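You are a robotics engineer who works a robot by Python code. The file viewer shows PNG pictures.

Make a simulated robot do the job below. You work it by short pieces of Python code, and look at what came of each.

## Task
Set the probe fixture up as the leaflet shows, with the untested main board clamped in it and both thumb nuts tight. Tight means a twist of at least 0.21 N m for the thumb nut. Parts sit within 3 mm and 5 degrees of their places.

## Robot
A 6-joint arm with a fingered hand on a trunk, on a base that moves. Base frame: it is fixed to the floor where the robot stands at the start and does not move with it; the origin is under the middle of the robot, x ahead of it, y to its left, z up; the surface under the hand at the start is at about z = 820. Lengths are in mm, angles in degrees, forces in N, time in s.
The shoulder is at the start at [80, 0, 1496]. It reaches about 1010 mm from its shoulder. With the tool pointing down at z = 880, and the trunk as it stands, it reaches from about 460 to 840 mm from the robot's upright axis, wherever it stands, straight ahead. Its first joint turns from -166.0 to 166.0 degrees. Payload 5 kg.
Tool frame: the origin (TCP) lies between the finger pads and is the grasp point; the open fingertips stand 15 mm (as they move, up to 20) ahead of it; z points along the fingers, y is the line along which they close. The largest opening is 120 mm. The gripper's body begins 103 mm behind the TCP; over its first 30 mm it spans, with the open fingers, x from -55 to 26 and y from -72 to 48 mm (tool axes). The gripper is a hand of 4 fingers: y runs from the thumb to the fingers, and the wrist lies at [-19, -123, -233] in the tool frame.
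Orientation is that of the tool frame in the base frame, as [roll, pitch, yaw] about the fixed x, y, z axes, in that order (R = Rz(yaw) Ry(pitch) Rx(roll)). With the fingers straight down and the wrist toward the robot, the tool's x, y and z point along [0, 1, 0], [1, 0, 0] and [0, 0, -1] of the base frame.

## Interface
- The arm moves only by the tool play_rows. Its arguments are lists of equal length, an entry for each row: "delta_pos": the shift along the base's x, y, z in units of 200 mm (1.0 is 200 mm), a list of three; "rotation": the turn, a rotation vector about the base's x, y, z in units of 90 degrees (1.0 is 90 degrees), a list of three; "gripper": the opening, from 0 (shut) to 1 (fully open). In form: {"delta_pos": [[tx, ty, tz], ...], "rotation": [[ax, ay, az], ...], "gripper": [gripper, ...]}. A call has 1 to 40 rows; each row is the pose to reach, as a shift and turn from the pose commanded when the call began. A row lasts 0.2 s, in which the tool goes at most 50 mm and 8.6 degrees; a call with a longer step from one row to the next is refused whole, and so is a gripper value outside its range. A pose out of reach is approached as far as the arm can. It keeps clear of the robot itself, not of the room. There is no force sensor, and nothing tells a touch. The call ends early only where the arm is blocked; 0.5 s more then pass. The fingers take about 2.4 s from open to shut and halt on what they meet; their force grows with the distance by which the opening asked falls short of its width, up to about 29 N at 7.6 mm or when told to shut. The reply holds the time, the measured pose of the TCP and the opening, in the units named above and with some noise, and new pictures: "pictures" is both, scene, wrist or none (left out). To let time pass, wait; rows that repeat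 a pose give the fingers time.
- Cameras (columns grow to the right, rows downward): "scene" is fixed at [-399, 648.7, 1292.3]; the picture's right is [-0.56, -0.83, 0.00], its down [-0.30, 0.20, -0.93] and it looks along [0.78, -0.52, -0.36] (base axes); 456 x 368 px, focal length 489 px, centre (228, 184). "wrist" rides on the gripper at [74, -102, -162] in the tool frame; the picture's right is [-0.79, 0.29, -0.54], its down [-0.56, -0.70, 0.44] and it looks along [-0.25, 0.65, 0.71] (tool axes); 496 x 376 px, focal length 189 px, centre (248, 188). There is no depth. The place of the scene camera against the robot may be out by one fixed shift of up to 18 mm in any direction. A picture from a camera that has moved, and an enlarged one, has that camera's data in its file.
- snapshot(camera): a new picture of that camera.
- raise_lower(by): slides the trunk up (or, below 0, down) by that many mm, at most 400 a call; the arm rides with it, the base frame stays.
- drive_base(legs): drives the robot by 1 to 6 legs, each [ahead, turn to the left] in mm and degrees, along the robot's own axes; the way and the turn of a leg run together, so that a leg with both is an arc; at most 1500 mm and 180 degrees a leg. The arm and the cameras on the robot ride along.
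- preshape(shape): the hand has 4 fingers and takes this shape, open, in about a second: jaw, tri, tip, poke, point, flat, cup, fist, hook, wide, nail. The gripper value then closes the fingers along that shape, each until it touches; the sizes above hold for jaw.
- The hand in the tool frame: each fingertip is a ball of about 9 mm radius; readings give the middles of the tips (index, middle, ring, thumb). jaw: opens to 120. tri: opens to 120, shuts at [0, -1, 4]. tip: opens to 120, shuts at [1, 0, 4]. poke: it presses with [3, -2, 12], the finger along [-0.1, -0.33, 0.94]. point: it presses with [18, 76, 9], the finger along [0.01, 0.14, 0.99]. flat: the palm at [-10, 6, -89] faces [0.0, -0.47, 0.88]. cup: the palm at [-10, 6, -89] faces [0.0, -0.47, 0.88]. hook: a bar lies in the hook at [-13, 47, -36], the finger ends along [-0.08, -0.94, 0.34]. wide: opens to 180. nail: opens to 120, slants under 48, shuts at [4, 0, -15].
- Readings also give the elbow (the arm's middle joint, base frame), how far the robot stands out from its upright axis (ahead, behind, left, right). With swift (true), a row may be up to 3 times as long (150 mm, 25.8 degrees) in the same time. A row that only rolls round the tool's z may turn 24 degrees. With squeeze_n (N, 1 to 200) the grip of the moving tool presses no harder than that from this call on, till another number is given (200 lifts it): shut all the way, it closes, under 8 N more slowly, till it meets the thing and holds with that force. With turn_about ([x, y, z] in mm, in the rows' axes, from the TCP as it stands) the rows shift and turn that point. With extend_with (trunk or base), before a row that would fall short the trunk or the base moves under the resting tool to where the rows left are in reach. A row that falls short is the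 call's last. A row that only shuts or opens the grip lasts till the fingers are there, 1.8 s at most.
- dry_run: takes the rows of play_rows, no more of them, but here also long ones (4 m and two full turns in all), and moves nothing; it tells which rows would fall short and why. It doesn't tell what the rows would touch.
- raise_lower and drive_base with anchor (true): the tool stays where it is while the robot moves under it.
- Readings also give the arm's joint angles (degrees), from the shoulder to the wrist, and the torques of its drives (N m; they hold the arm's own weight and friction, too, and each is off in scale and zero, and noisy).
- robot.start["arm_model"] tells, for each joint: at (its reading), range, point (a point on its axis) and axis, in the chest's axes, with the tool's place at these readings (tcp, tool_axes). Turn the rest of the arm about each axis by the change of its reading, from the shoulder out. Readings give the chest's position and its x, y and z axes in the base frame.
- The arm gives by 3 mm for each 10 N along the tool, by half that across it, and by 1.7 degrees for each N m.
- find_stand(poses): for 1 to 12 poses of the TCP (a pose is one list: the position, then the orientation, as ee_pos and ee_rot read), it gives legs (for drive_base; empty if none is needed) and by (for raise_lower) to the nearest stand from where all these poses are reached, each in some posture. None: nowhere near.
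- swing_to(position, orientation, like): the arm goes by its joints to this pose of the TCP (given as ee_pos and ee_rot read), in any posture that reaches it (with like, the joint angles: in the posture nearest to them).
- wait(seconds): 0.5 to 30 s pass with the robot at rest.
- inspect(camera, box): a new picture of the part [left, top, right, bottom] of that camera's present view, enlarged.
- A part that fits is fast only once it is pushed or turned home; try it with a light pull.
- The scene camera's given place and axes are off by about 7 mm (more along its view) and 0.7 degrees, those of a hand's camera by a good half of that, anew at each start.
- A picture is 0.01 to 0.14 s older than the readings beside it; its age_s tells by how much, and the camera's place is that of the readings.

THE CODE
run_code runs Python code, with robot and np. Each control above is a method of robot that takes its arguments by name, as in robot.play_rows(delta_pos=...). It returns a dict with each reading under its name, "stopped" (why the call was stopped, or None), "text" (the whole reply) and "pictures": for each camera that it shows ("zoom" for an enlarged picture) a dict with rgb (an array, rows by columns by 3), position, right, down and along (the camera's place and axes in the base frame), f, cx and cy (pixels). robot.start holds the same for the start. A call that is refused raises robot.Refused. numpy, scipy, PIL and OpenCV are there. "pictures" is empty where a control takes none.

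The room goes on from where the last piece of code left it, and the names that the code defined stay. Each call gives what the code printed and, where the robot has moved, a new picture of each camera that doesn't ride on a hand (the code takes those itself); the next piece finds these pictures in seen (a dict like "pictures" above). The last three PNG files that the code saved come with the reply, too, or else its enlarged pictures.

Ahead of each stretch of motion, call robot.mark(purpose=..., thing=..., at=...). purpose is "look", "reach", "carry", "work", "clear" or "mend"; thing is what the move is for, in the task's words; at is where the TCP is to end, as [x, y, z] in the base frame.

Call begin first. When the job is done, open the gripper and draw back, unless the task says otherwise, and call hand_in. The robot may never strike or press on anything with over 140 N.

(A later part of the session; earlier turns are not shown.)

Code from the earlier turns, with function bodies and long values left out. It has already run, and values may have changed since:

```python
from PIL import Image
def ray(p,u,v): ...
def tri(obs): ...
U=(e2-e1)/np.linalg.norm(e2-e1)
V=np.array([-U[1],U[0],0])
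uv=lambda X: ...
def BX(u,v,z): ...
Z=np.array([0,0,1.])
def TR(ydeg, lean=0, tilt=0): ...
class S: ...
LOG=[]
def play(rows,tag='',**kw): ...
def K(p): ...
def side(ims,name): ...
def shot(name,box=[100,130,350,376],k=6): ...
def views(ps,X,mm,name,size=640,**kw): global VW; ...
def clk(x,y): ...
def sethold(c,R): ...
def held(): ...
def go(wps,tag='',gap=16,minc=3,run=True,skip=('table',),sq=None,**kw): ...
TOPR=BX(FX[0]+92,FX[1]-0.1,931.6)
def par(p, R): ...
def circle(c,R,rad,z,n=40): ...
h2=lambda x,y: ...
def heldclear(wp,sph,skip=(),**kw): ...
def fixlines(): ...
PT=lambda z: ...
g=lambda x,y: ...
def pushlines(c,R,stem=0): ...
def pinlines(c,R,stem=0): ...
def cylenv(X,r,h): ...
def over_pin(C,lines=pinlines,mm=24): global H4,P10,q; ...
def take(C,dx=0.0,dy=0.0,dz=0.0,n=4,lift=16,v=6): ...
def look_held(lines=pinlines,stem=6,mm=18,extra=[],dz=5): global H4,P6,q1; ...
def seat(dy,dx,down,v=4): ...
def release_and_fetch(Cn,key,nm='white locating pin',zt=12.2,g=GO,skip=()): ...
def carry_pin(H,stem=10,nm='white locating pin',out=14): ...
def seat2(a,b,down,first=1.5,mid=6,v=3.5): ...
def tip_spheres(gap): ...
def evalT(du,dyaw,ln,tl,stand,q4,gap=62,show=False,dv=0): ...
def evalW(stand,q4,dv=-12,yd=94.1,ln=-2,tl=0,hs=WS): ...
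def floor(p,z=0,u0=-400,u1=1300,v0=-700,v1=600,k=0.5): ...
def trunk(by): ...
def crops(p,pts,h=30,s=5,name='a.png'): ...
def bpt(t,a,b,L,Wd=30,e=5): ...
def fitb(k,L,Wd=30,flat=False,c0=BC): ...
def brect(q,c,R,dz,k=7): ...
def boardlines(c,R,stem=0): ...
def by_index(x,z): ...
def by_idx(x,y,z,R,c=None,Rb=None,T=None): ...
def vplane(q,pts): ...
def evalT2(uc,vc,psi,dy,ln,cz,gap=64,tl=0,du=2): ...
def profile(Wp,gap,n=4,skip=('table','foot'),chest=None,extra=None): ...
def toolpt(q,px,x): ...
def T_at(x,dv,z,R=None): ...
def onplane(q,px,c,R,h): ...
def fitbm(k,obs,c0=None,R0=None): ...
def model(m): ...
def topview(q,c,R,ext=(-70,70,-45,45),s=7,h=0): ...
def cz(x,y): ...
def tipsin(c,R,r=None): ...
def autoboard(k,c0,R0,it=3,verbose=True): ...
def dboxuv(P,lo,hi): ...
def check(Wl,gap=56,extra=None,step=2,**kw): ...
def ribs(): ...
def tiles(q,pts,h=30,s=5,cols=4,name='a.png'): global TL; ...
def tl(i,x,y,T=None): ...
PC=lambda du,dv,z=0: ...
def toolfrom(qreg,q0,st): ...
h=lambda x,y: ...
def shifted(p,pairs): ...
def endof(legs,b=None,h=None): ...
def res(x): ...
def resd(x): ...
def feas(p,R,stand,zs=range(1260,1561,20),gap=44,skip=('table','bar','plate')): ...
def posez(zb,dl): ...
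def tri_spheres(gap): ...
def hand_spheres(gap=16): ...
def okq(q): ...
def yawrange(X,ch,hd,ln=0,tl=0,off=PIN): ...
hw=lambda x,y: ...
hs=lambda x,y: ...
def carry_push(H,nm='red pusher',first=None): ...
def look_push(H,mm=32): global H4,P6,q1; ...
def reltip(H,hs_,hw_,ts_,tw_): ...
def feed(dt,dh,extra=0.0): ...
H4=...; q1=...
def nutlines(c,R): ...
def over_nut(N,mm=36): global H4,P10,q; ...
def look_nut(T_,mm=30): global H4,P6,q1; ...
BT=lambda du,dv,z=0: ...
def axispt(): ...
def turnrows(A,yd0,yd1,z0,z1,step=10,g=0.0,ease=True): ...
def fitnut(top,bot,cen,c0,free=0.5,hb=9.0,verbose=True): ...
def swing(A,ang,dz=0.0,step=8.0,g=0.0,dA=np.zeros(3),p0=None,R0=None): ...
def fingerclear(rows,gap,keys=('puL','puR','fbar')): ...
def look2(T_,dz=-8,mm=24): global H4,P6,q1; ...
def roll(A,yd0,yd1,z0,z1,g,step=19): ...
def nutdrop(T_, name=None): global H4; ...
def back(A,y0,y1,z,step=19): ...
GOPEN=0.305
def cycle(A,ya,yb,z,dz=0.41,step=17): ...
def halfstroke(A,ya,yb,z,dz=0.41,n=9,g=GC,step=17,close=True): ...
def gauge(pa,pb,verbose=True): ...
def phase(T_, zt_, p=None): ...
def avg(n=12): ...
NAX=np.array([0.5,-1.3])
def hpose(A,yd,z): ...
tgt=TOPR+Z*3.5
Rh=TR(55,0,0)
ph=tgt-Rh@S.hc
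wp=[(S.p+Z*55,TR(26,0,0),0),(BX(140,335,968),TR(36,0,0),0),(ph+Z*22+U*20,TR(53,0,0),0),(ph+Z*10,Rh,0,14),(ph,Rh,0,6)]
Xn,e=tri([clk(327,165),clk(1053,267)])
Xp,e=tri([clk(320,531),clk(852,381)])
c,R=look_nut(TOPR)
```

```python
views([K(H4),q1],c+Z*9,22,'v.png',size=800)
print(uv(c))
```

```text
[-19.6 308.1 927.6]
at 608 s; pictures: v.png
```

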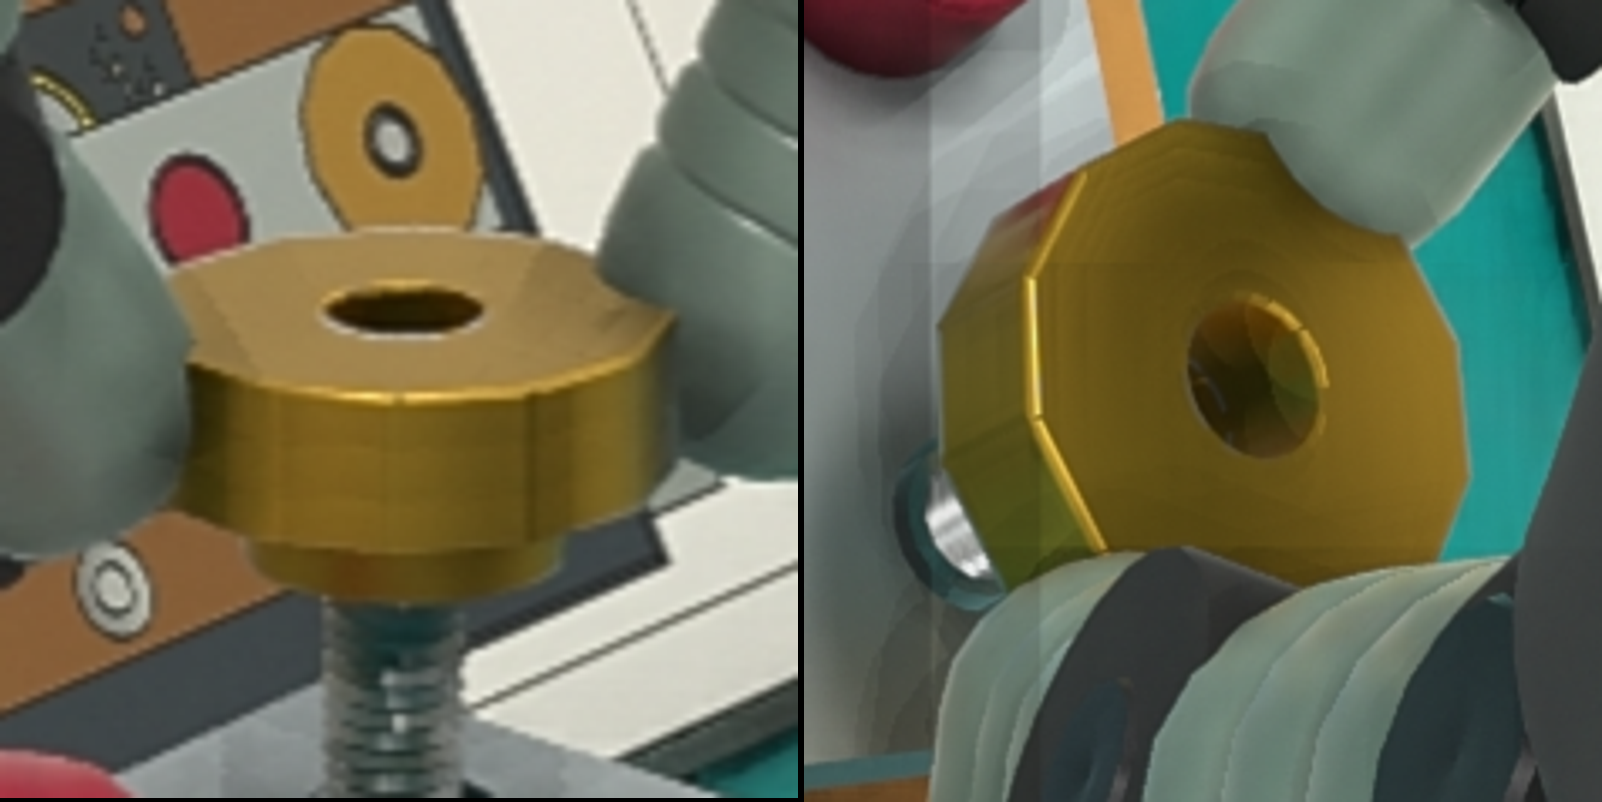

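```python
Xn,nn=fitnut([(398,400),(531,392),(634,364),(672,317),(262,391),(1032,279),(1038,418),(1086,173),(1458,350),(1470,478),(1186,120)],[(940,326),(944,462),(996,220),(535,540),(395,553)],[(402,311),(1258,375)],c+Z*14)
Xp,e=tri([clk(395,790),clk(958,525)]); print(uv(Xp),e)
```

```text
nut top [-19.3 308.3 941.7] lean(u,v) [1.4 3.6] phase 5.9 R 14.78 head 9.0 shift2 [ 0.  -0.   0.1] res 3.4
[-20.1 306.4 913.4] [1.3, 1.3]
at 608 s; pictures: none, as the robot has not moved
```

```python
p1=S.p-U*0.4-V*0.7-Z*1.0; p2=p1-Z*9.8
robot.mark(purpose='carry',thing='second thumb nut',at=p2.tolist())
r=go([(p1,None,0,1.0),(p2,None,0,2.5)],'nut2 down',gap=30,minc=-1,skip=('table','postR'))
look2(TOPR); print(uv(S.p),uv(held()[0]))
```

```text
nut2 down n 9 clear [('puR', (4.2, 7)), ('fbar', (5.5, 8)), ('slR', (16.2, 8)), ('fplate', (32.8, 8))] | q [ 26.6   8.7  89.2  34.4 -85.7 -68.7] [ 26.6   8.8  90.8  34.5 -84.3 -67.7] | every row is in reach
t=610.0 stop=None uvz=[-18.4 309.  931.1] meas-cmd=[ 0.4  0.2 -0.8] rot=[ 0.2 -0.2  0.5] w=26.2 q=[ 26.9   8.7  89.1  35.  -84.3 -69.4] chest=[-244.1  -61.7 1552.9]
[-18.8 308.7 931.9] [-20.  307.4 916.8]
at 610 s; pictures: scene, v.png
```

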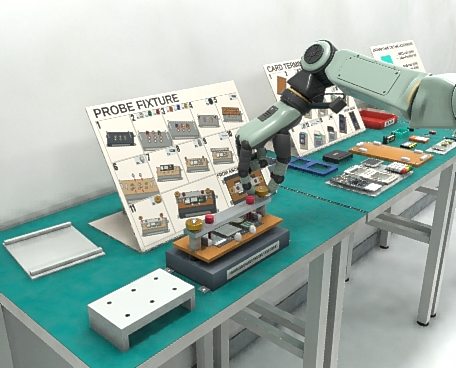

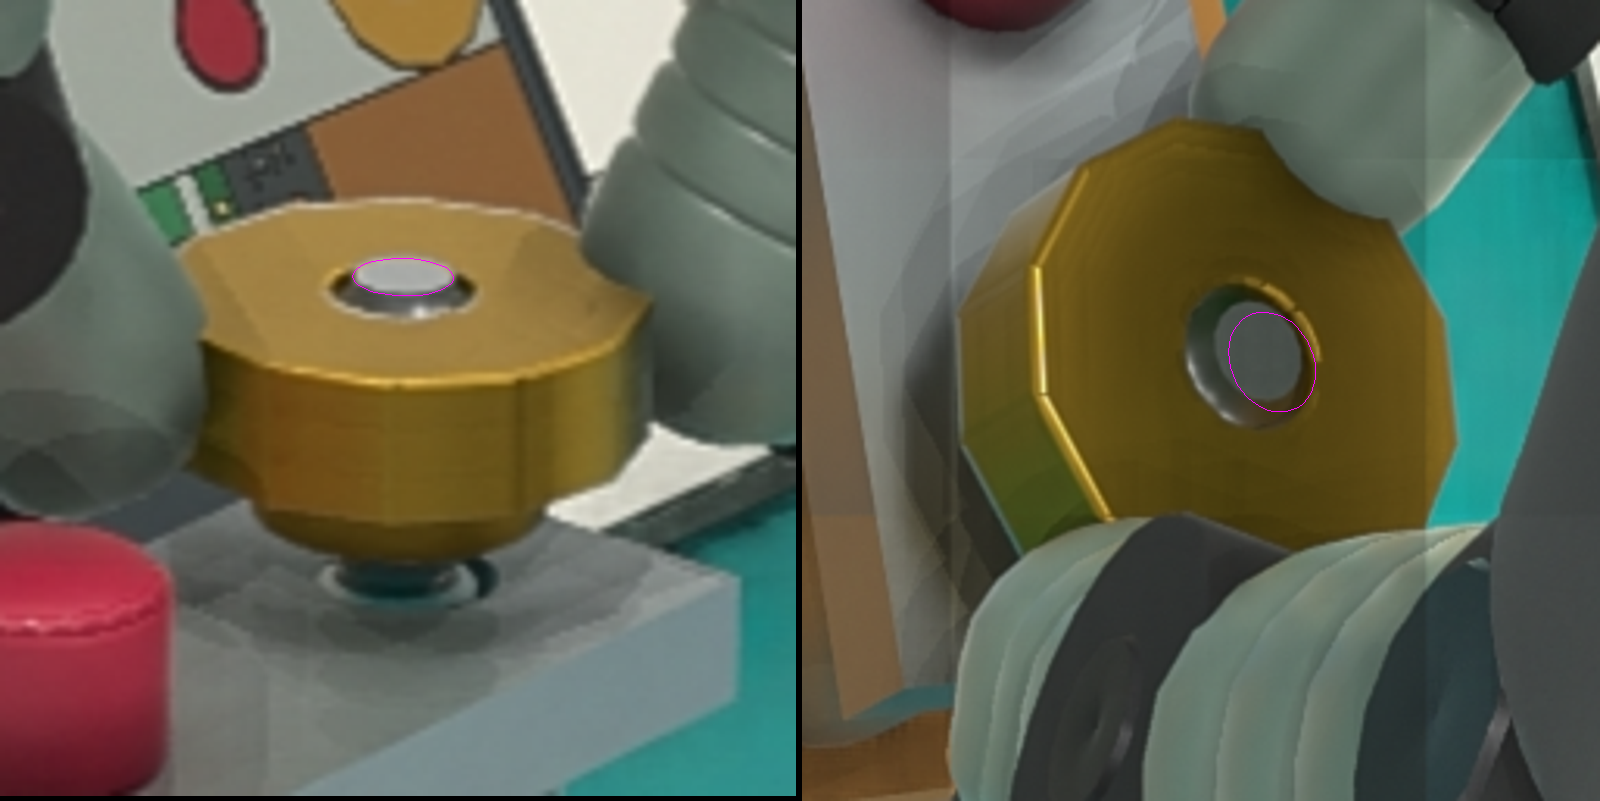

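```python
Xn,nn=fitnut([(397,386),(520,380),(617,345),(650,300),(270,372),(1037,266),(1044,395),(1086,168),(1445,320),(1456,442),(1184,119)],[(958,316),(964,442),(1010,213),(520,510),(398,522)],[(402,288),(1253,353)],c+Z*3)
Xp,e=tri([clk(403,275),clk(1259,351)]); print('post top',uv(Xp),e, uv(TOPR))
print(S.R.T@(Xp-S.p))
```

```text
nut top [-20.1 307.9 931. ] lean(u,v) [-0.1  1.2] phase 6.2 R 14.83 head 9.0 shift2 [ 0.1 -0.2 -0.1] res 2.3
post top [-20.  307.7 932. ] [0.3, 0.3] [-19.3 308.5 931.6]
[ 1.5  0.4 -0.2]
at 610 s; pictures: none, as the robot has not moved
```

```python
AR=BX(-20.0,307.8,931.6)
robot.mark(purpose='work',thing='right thumb nut',at=(S.p-Z*1.2).tolist())
rows=swing(AR,-111,dz=-1.3,step=14)
print(fingerclear(rows,30))
r=play(rows,'first turn',squeeze_n=9)
look2(TOPR); print(par(S.p,S.R))
```

```text
{'fbar': (4.3, 7, -49), 'puR': (3.9, 8, -56), 'puL': (103.4, 8, -56)}
t=612.3 stop=None uvz=[-18.8 306.  931.2] meas-cmd=[ 0.7 -0.4  0.6] rot=[-0.4 -0.3  0.2] w=24.1 q=[ -1.3   3.5  95.5 -35.  -85.   68. ] chest=[-244.5  -61.6 1552.9]
[-19.6 306.3 930.6 -56.    0.    0. ]
at 612 s; pictures: scene, v.png
```

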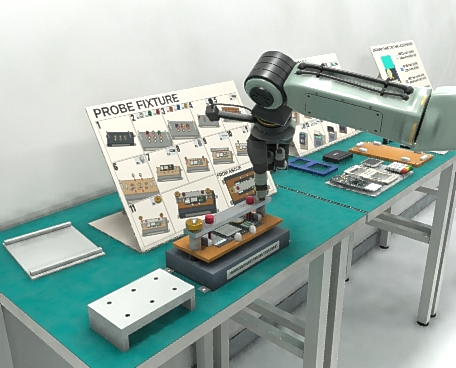

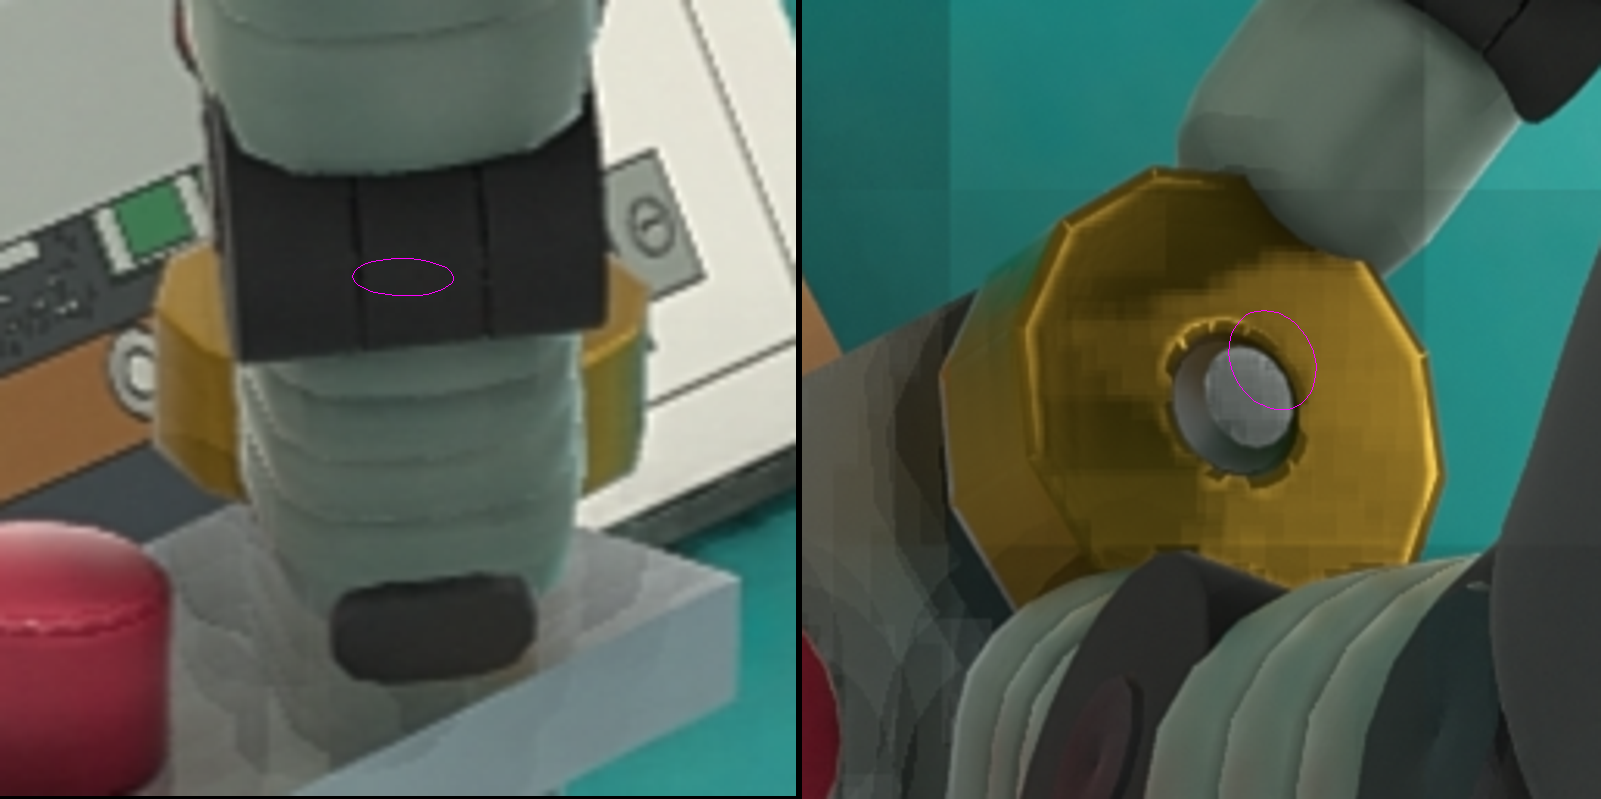

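```python
def onz(o,z):
    a,d=ray(*o); return a+d*(z-a[2])/d[2]
Xq=onz(clk(1250,397),931.6); print(uv(Xq),S.R.T@(Xq-S.p))
Xq2=onz(clk(1236,403),930.3); print(uv(Xq2),S.R.T@(Xq2-S.p))
for t,p_,R_,d in LOG[-34:]:
    print(t,np.round(par(p_,R_)[:4],1),uv(np.array(d['ee_pos'])-p_),d['gripper_width'])
```

```text
[-22.1 307.3 931.6] [ 2.2 -1.6 -1. ]
[-22.2 307.4 930.3] [ 2.3 -1.6  0.3]
strokes [-204.9  309.9  929.6   58. ] [0.7 0.8 0.8] 36.7
strokes [-204.9  309.9  929.2   58. ] [ 0.9 -0.2 -0.1] 38.5
stroke [-202.7  308.9  928.9  -63. ] [ 0.5 -0.6 -0.4] 23.6
open [-202.7  308.9  928.9  -63. ] [ 1.2 -0.   0.3] 36.5
back [-204.9  309.9  928.8   58. ] [0.3 0.4 1.1] 36.6
stroke [-203.7  310.1  928.5    5. ] [ 1.  -0.8 -0.3] 22.3
stroke [-203.1  309.9  928.4  -20. ] [ 0.9 -0.3 -0.5] 21.9
stroke [-202.7  308.9  928.4  -63. ] [-0.1  0.2 -0.8] 21.6
open [-202.7  308.9  928.4  -63. ] [ 0.1 -0.2 -0.6] 35.9
back [-204.9  309.9  928.4   58. ] [-0.2  0.4 -1.1] 36.1
stroke [-204.   310.2  928.3   18. ] [-1.2  1.1 -0.9] 21.9
stroke [-203.1  309.9  928.2  -20. ] [-0.6  0.  -0.9] 22.1
stroke [-202.7  308.9  928.2  -63. ] [-0.1 -0.6 -0.4] 21.3
open [-202.7  308.9  928.2  -63. ] [0.3 0.2 0. ] 35.1
back [-204.9  309.9  928.2   58. ] [ 1.6  0.6 -0.9] 35.1
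stroke [-204.   310.2  928.2   18. ] [0.4 0.4 0.1] 23.8
stroke [-203.1  309.9  928.2  -20. ] [-0.   0.3  0.1] 23.1
stroke [-202.7  308.9  928.2  -63. ] [-1.3  0.1 -1.2] 23.1
open [-202.7  308.9  928.2  -63. ] [ 0.6 -0.3 -0.9] 37.4
back [-204.9  309.9  928.2   58. ] [0.8 0.2 0.2] 37.4
stroke [-204.1  310.2  928.2   23. ] [ 0.6  0.6 -0.4] 24.0
stroke [-203.7  310.2  928.2    8. ] [ 0.4  0.2 -0.5] 22.2
stroke [-203.3  310.   928.2  -12. ] [ 1.3  0.2 -1.4] 22.2
stroke [-202.9  309.6  928.2  -32. ] [-0.4 -0.5  0.1] 22.3
open [-202.9  309.6  928.2  -32. ] [-0.7 -0.4 -0.3] 39.8
stroke [-202.7  309.   928.2  -60. ] [-0.5  0.1 -0.6] 22.6
open [-202.7  309.   928.2  -60. ] [-0.2  0.4 -0.1] 38.3
toNut2 [199.4 351.2 837.7  22. ] [ 1.1  0.5 -1. ] 45.8
close [199.1 351.1 836.3  22. ] [-0.1  0.5 -0.3] 29.5
liftNut [193.1 351.1 870.3  22. ] [ 1.4 -0.2 -1.5] 25.5
nut2 [-18.4 309.4 950.7  55. ] [ 0.8  0.2 -0.6] 25.5
nut2 on [-18.4 309.4 942.7  55. ] [ 1.6 -0.  -0.4] 25.6
nut2 down [-18.8 308.7 931.9  55. ] [ 0.4  0.2 -0.8] 26.2
first turn [-19.6 306.3 930.6 -56. ] [ 0.7 -0.4  0.6] 24.1
at 612 s; pictures: none, as the robot has not moved
```

```python
NAXL=NAX.copy(); NAX=np.array([1.0,-0.3])
def ARf(yd):
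    t=(55-yd)/111; return BX(-20.0-1.8*t,307.7-0.3*t,931.6)
def hpose(A,yd,z):
    if callable(A): A=A(yd)
    R=TR(yd,0,0); return np.r_[A[:2],z]-R@np.r_[NAX,0],R
YA,YB=58,-58
zt=932.3
rows=[(S.p-U*0.6,S.R,GOPEN)]+roll(ARf,-56,YA,931.2,zt,GOPEN,21)
rows+=cycle(ARf,YA,YB,zt,dz=0.4); zt-=0.4
print(len(rows),fingerclear(rows,37))
robot.mark(purpose='work',thing='right thumb nut',at=rows[-1][0].tolist())
r=play(rows,'strokes',squeeze_n=9)
look2(TOPR)
```

```text
25 {'puR': (1.2, 24, 58), 'fbar': (5.1, 1, -46), 'puL': (98.3, 24, 58)}
t=621.9 stop=None uvz=[-19.5 308.8 931.2] meas-cmd=[ 0.2  0.1 -0.7] rot=[ 0.2 -0.4  0.2] w=39.3 q=[ 26.9   9.6  88.   35.3 -85.8 -71.9] chest=[-244.6  -61.9 1552.9]
at 622 s; pictures: scene, v.png
```

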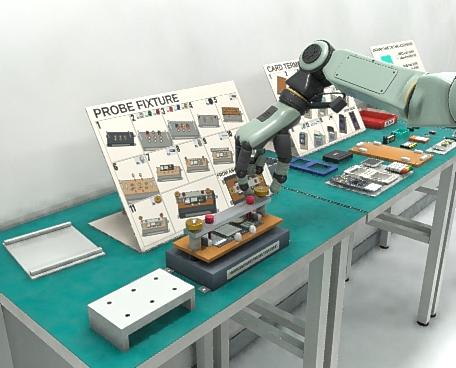

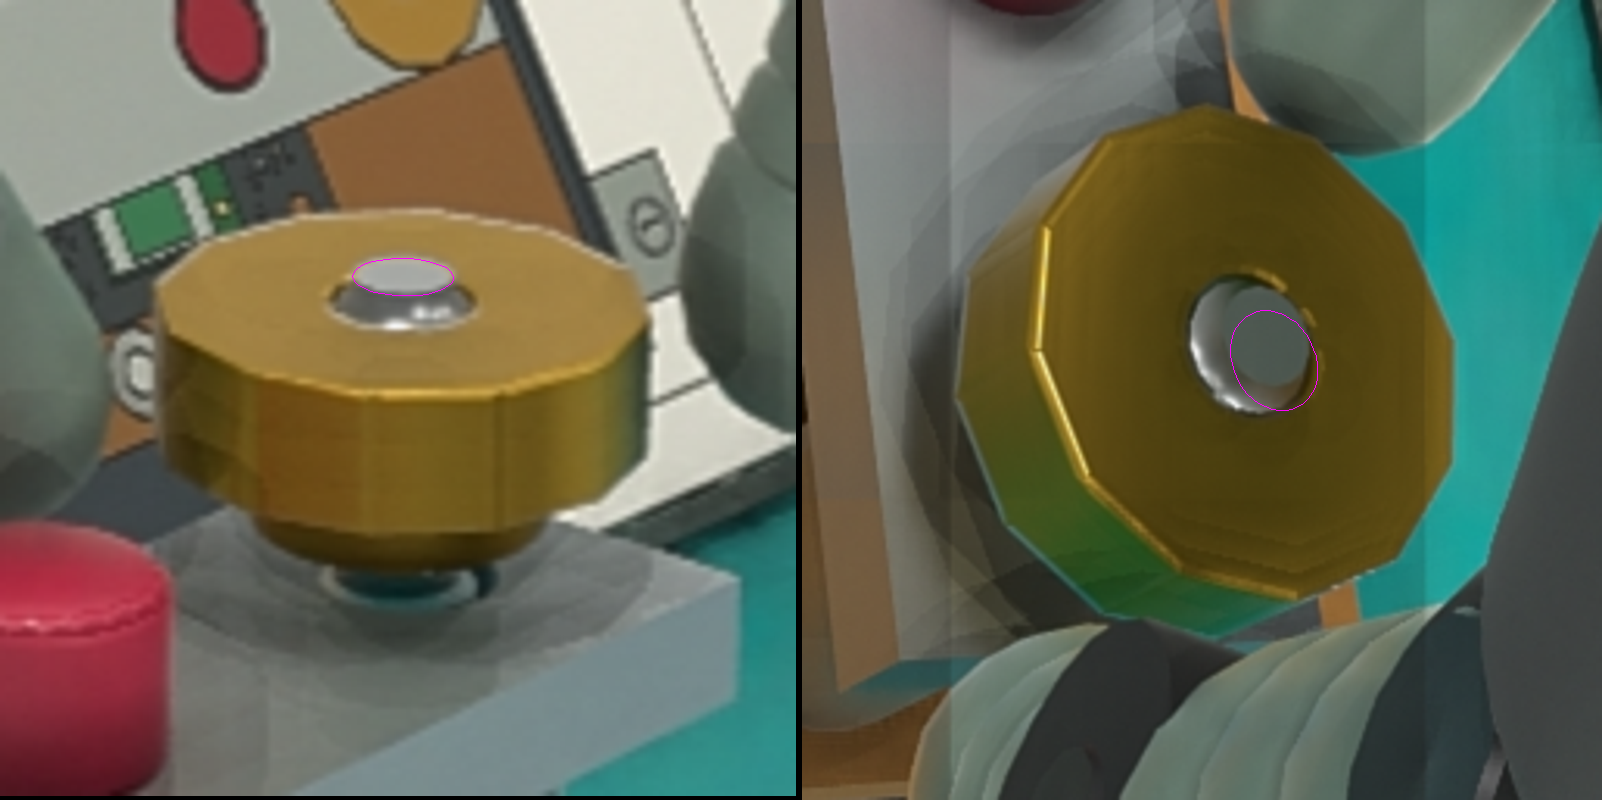

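```python
for k in range(3):
    rows=cycle(ARf,YA,YB,zt,dz=0.4)+cycle(ARf,YA,YB,zt-0.4,dz=0.4); zt-=0.8
    r=play(rows,'strokes',squeeze_n=9)
    if r['stopped']: break
print(zt,fingerclear(rows,37))
look2(TOPR)
```

```text
t=634.1 stop=None uvz=[-19.3 308.7 930.9] meas-cmd=[ 0.4 -0.  -0.2] rot=[ 0.2 -0.4  0.4] w=39.7 q=[ 26.9   9.6  87.9  35.5 -85.7 -72.2] chest=[-244.6  -61.9 1552.9]
t=646.5 stop=None uvz=[-18.  310.2 930.2] meas-cmd=[ 1.7  1.5 -0.1] rot=[ 0.  -0.5  0.7] w=35.4 q=[ 26.8   9.6  87.8  35.4 -85.6 -72.5] chest=[-243.9  -61.8 1552.9]
t=658.9 stop=None uvz=[-19.5 308.7 929.5] meas-cmd=[ 0.2 -0.  -0. ] rot=[ 0.2 -0.7  0.5] w=35.5 q=[ 27.    9.4  87.8  35.5 -85.3 -72.5] chest=[-244.2  -61.8 1552.9]
929.5000000000001 {'puR': (0.8, 16, 58), 'fbar': (3.1, 32, 48), 'puL': (97.5, 33, 58)}
at 659 s; pictures: scene, v.png
```

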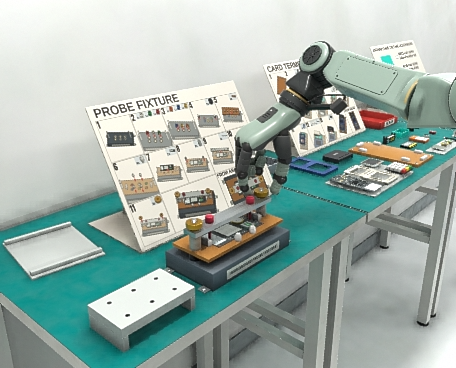

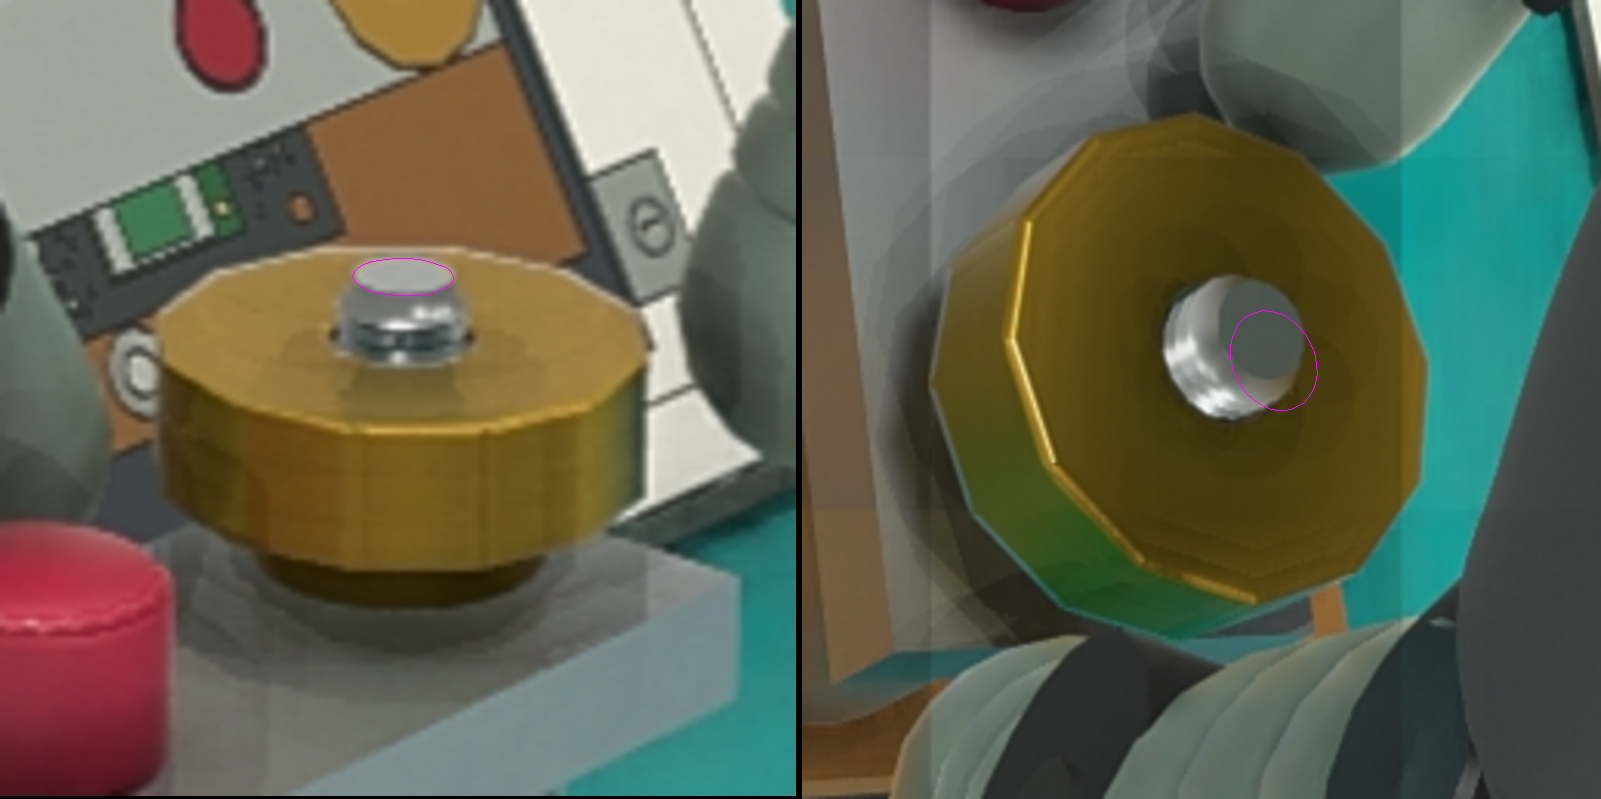

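```python
YA,YB=57,-58
rows=[]
zs=[929.5,929.1,928.8,928.5]
for k in range(2):
    rows=cycle(ARf,YA if k else 58,YB,zs[2*k],dz=0.35)+cycle(ARf,YA,YB,zs[2*k+1],dz=0.3)
    r=play(rows,'strokes',squeeze_n=9)
    if r['stopped']: break
zt=928.2
print(zt,fingerclear(rows,37))
look2(TOPR)
```

```text
t=670.3 stop=None uvz=[-19.2 310.5 927.9] meas-cmd=[ 0.4  1.8 -0.9] rot=[ 0.3 -0.2  0.4] w=34.3 q=[ 26.8   9.3  87.9  35.3 -85.  -71.4] chest=[-242.9  -60.7 1552.9]
t=682.6 stop=None uvz=[-19.1 309.3 927.9] meas-cmd=[ 0.6  0.6 -0.3] rot=[ 0.2 -0.3  0.3] w=37.8 q=[ 26.8   9.2  88.   35.2 -84.7 -71.4] chest=[-242.9  -60.6 1552.9]
928.2 {'puR': (0.9, 8, -58), 'fbar': (1.8, 32, 47), 'puL': (97.6, 16, 57)}
at 683 s; pictures: scene, v.png
```

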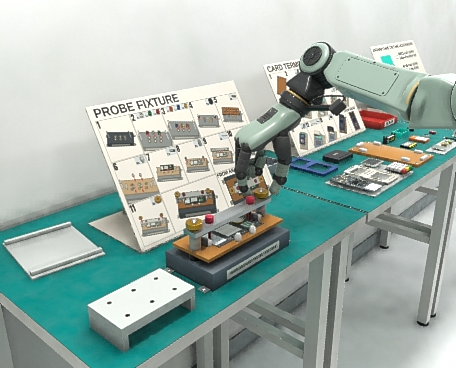

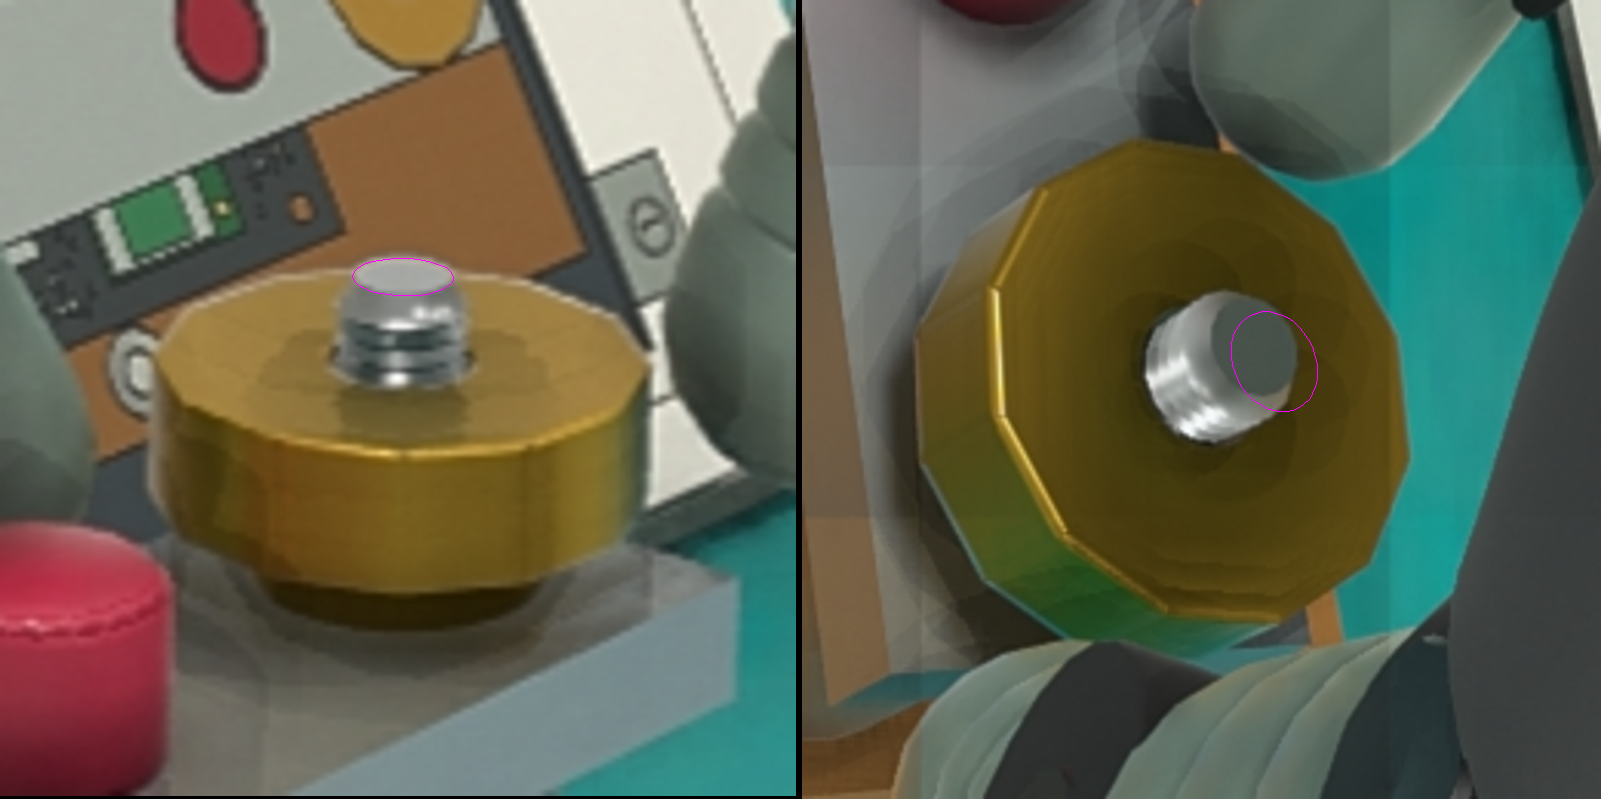

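```python
r=play([hpose(ARf,57,zt)+(0.0,)],'close',squeeze_n=20)
W0=shot('w0',[170,170,310,320])
r=halfstroke(ARf,57,-58,zt,dz=0,n=20,g=0.0,close=False)
W1=shot('w1',[170,170,310,320])
side([Image.fromarray(W0['rgb']),Image.fromarray(W1['rgb'])],'v.png')
LD=shot('ld',[60,90,400,376],k=4)
```

```text
t=684.1 stop=None uvz=[-18.9 309.2 927.8] meas-cmd=[ 0.7  0.5 -0.4] rot=[ 0.4 -0.4  0.2] w=24.9 q=[ 26.9   9.2  87.8  35.4 -84.7 -71.5] chest=[-243.3  -60.5 1552.9]
t=686.6 stop=None uvz=[-19.3 306.5 927.2] meas-cmd=[ 1.7 -0.2 -1. ] rot=[-0.3 -0.4  0.2] w=24.6 q=[ -1.6   3.9  94.4 -35.3 -85.5  70.4] chest=[-243.2  -60.6 1552.8]
at 687 s; pictures: scene, v.png
```

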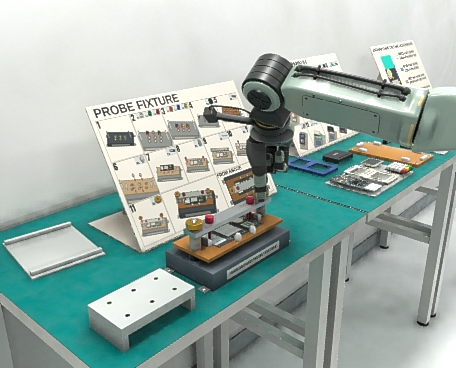

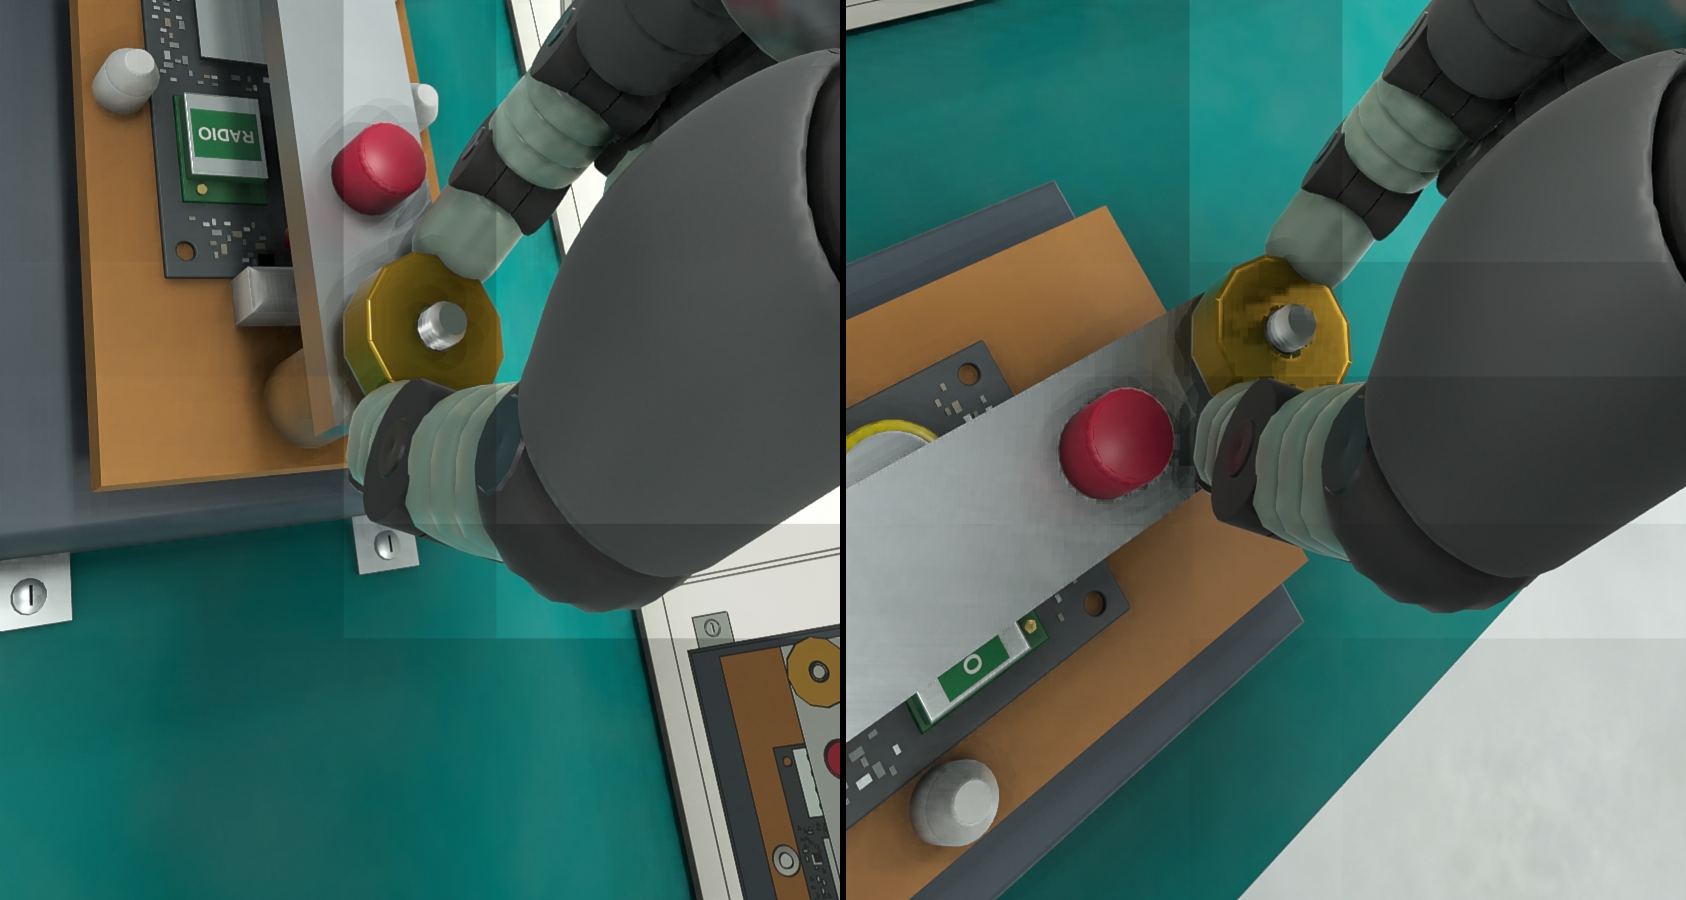

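```python
rows=[hpose(ARf,-58,zt)+(GOPEN,)]+roll(ARf,-58,57,zt,zt,GOPEN,21)+[hpose(ARf,57,zt)+(0.0,)]
r=play(rows,'back+close',squeeze_n=24)
W0=shot('w0',[200,195,280,275])
r=halfstroke(ARf,57,-5,zt,dz=0,n=24,g=0.0,close=False,step=14)
W1=shot('w1',[200,195,280,275])
side([Image.fromarray(W0['rgb']).resize((800,800),Image.BICUBIC),Image.fromarray(W1['rgb']).resize((800,800),Image.BICUBIC)],'v.png')
```

```text
t=691.0 stop=None uvz=[-18.5 308.4 926.8] meas-cmd=[ 1.1 -0.3 -1.4] rot=[ 0.4 -0.1  0.2] w=19.6 q=[ 27.    9.2  87.7  35.4 -84.8 -71.4] chest=[-243.2  -60.6 1552.8]
t=693.3 stop=None uvz=[-19.7 307.6 928.1] meas-cmd=[ 0.2 -0.1 -0.1] rot=[-0.1 -0.2  0.6] w=14.9 q=[ 13.4  -3.4 102.6  -2.2 -62.1   3.5] chest=[-243.8  -60.9 1552.8]
at 693 s; pictures: scene, v.png
```

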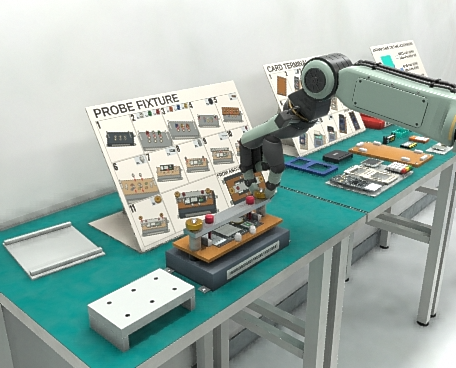

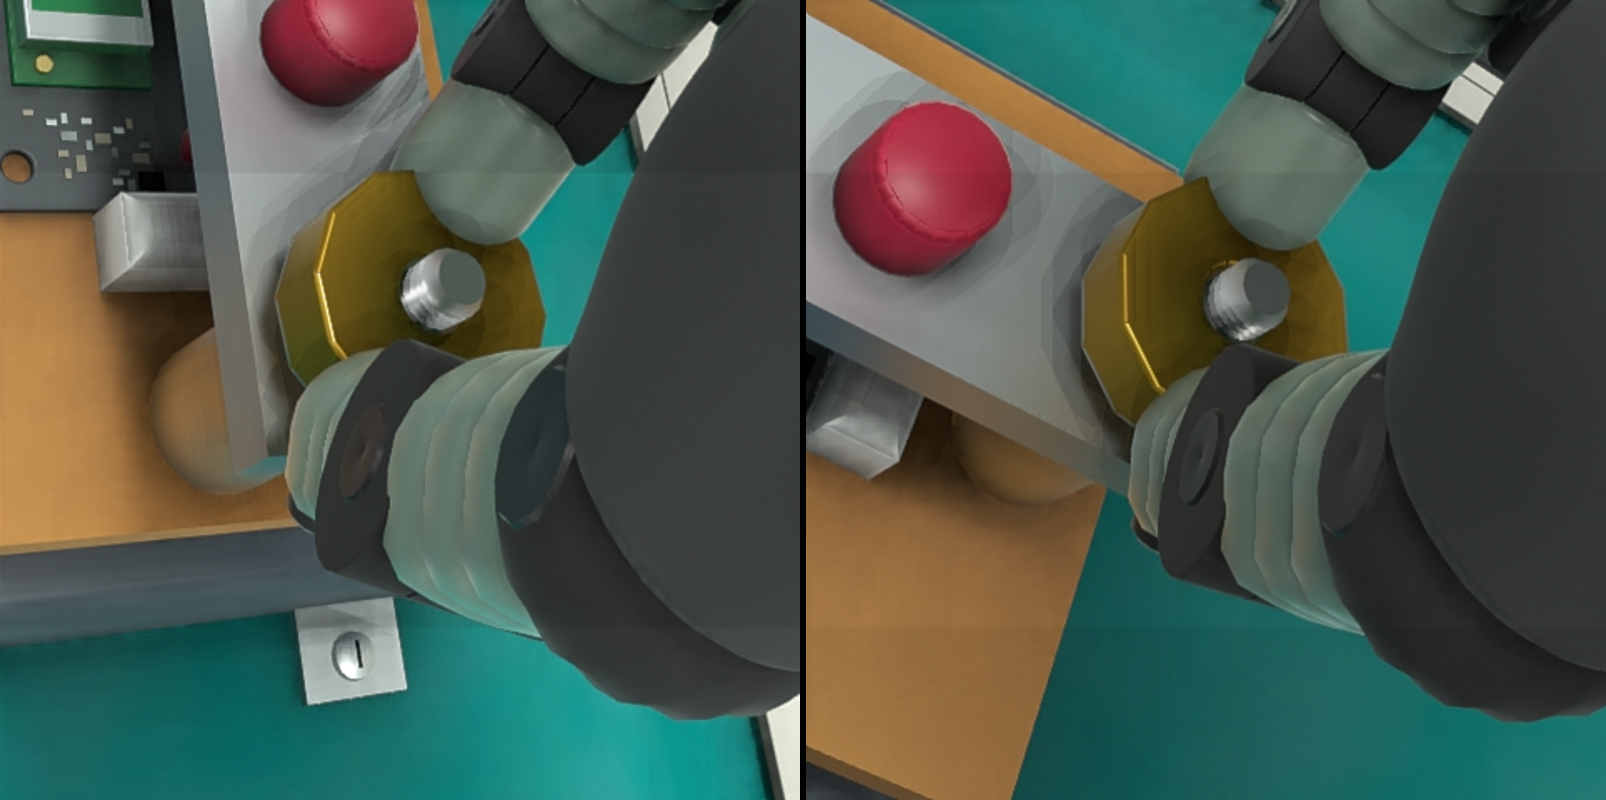

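```python
look2(TOPR,mm=30)
print(S.last['text'])
```

```text
time_s: 693.3
ee_pos: [293.6, 94.0, 928.1]
ee_rot: [179.8, 0.1, 99.7]
gripper_width: 14.9
shape: tip
fingertips: [[3.3, 16.1, 5.2], [-11.2, -1.6, -68.9], [-33.5, -5.3, -78.4], [-4.4, -15.5, 3.7]]
joint angles: [13.4, -3.4, 0.0, 102.6, -2.2, -62.1, 3.5]
joint torques: [-0.75, 10.12, 0.09, 12.18, 0.32, 2.0, 0.13]
elbow: [-156.8, -19.7, 1144.2]
joints allow a turn about the tool's z of: [110.0, -150.0]
trunk travel left (down, up): [-832.0, 8.0]
robot x, y, heading: [-245.5, -58.5, 26.2]
stands out: [603.0, 296.0, 338.0, 338.0]
chest position: [-243.8, -60.9, 1552.8]
chest axes: [[0.8966, 0.4428, -0.0001], [-0.4428, 0.8966, 0.0001], [0.0001, -0.0001, 1.0]]
at 693 s; pictures: v.png
```

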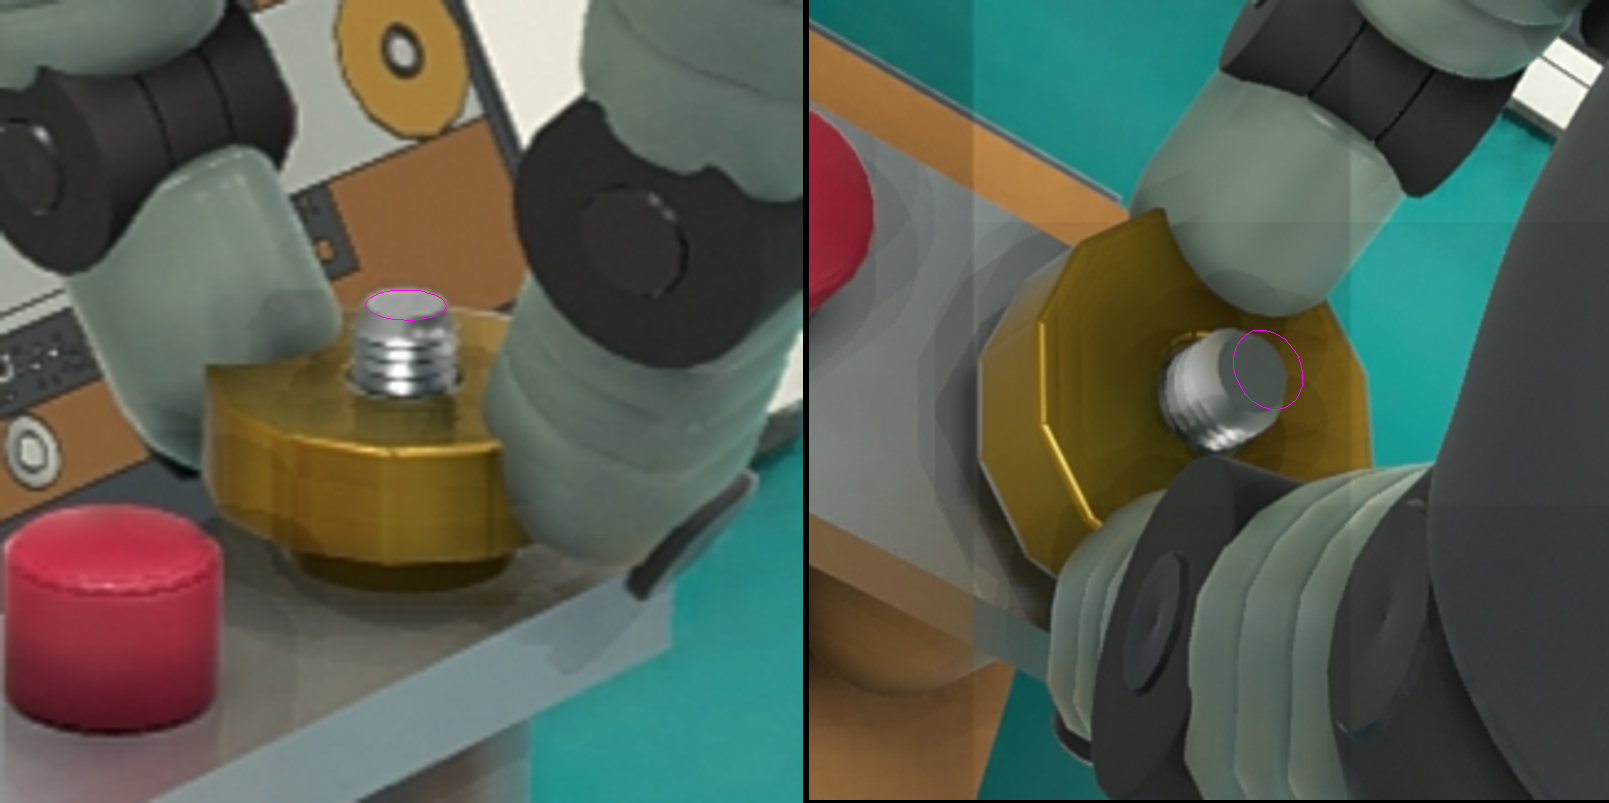

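```python
LD=shot('ld',[60,90,400,376],k=4)
r=play([(S.p,S.R,0.36)],'open',squeeze_n=20)
UL=shot('ul',[60,90,400,376],k=4)
x=gauge(LD,UL)
print(S.last['fingertips'],S.last['joint torques'])
for t,p_,R_,d in LOG[-45:]:
    if t in('stroke','close','back+close','open'): print(t,np.round(par(p_,R_)[3],1),d['gripper_width'],d['fingertips'][0],d['fingertips'][3],d['joint torques'][-1])
look2(TOPR,mm=30)
```

```text
t=694.9 stop=None uvz=[-19.2 307.9 928.7] meas-cmd=[0.8 0.2 0.5] rot=[-0.  -0.3  0.5] w=44.1 q=[ 13.3  -3.4 102.7  -2.4 -62.2   3.9] chest=[-244.   -60.8 1552.8]
n 351 med 0.08 rot(u,v,z) [-0.004, 0.008, -0.157] shift [-0.83, -0.11, 0.62] => twist 0.09 N m
[[-0.2, 30.5, 5.0], [-10.7, -4.7, -55.4], [-33.2, -8.0, -65.6], [0.3, -32.1, 3.7]] [-0.44, 8.97, -0.31, 10.75, 0.05, 1.63, -0.1]
stroke -63.0 23.6 [1.3, 19.0, 4.6] [-1.1, -23.2, 3.1] -0.01
open -63.0 36.5 [-0.6, 28.1, 5.4] [0.0, -29.4, 2.5] -0.1
stroke 5.0 22.3 [2.5, 18.6, 5.1] [-0.7, -23.0, 3.2] 0.04
stroke -20.0 21.9 [2.5, 18.6, 5.1] [-0.1, -21.2, 4.6] 0.09
stroke -63.0 21.6 [2.5, 18.6, 5.1] [0.5, -22.2, 4.6] 0.18
open -63.0 35.9 [0.2, 28.0, 5.0] [0.4, -30.0, 3.7] -0.08
stroke 18.0 21.9 [1.6, 18.5, 4.7] [-0.2, -22.1, 3.4] -0.06
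stroke -20.0 22.1 [1.6, 18.5, 4.7] [-0.2, -22.1, 3.4] 0.03
stroke -63.0 21.3 [2.7, 17.3, 4.3] [-0.2, -22.1, 3.4] -0.01
open -63.0 35.1 [-0.2, 27.0, 4.3] [-0.1, -28.1, 3.2] -0.03
stroke 18.0 23.8 [1.0, 19.5, 4.5] [0.6, -22.0, 3.6] -0.04
stroke -20.0 23.1 [1.1, 19.0, 4.4] [0.4, -21.5, 4.2] 0.11
stroke -63.0 23.1 [1.1, 19.0, 4.4] [-0.6, -21.6, 2.6] 0.16
open -63.0 37.4 [-0.7, 26.8, 4.2] [0.0, -29.7, 3.1] 0.0
stroke 23.0 24.0 [2.9, 17.9, 4.8] [-1.5, -22.2, 3.1] 0.05
stroke 8.0 22.2 [2.9, 17.9, 4.8] [-2.9, -22.3, 2.8] 0.04
stroke -12.0 22.2 [2.9, 17.9, 4.8] [-1.9, -21.0, 2.5] 0.24
stroke -32.0 22.3 [3.2, 18.9, 4.3] [-2.1, -21.8, 3.2] 0.27
open -32.0 39.8 [1.4, 28.3, 4.9] [0.3, -29.2, 2.8] -0.02
stroke -60.0 22.6 [6.2, 16.6, 4.4] [-6.0, -23.1, 2.2] 0.23
open -60.0 38.3 [0.6, 28.3, 5.5] [-0.8, -29.5, 4.9] -0.11
close 22.0 29.5 [1.1, 23.9, 4.1] [0.2, -24.5, 3.9] -0.03
close 57.0 24.9 [2.2, 21.4, 5.4] [-0.5, -21.5, 3.1] -0.12
stroke -58.0 24.6 [0.4, 20.2, 5.1] [-0.3, -20.9, 2.0] -0.15
back+close 57.0 19.6 [1.5, 17.6, 4.1] [0.0, -16.6, 3.0] -0.14
stroke -5.0 14.9 [3.3, 16.1, 5.2] [-4.4, -15.5, 3.7] 0.13
open -5.0 44.1 [-0.2, 30.5, 5.0] [0.3, -32.1, 3.7] -0.1
at 695 s; pictures: scene, v.png
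```

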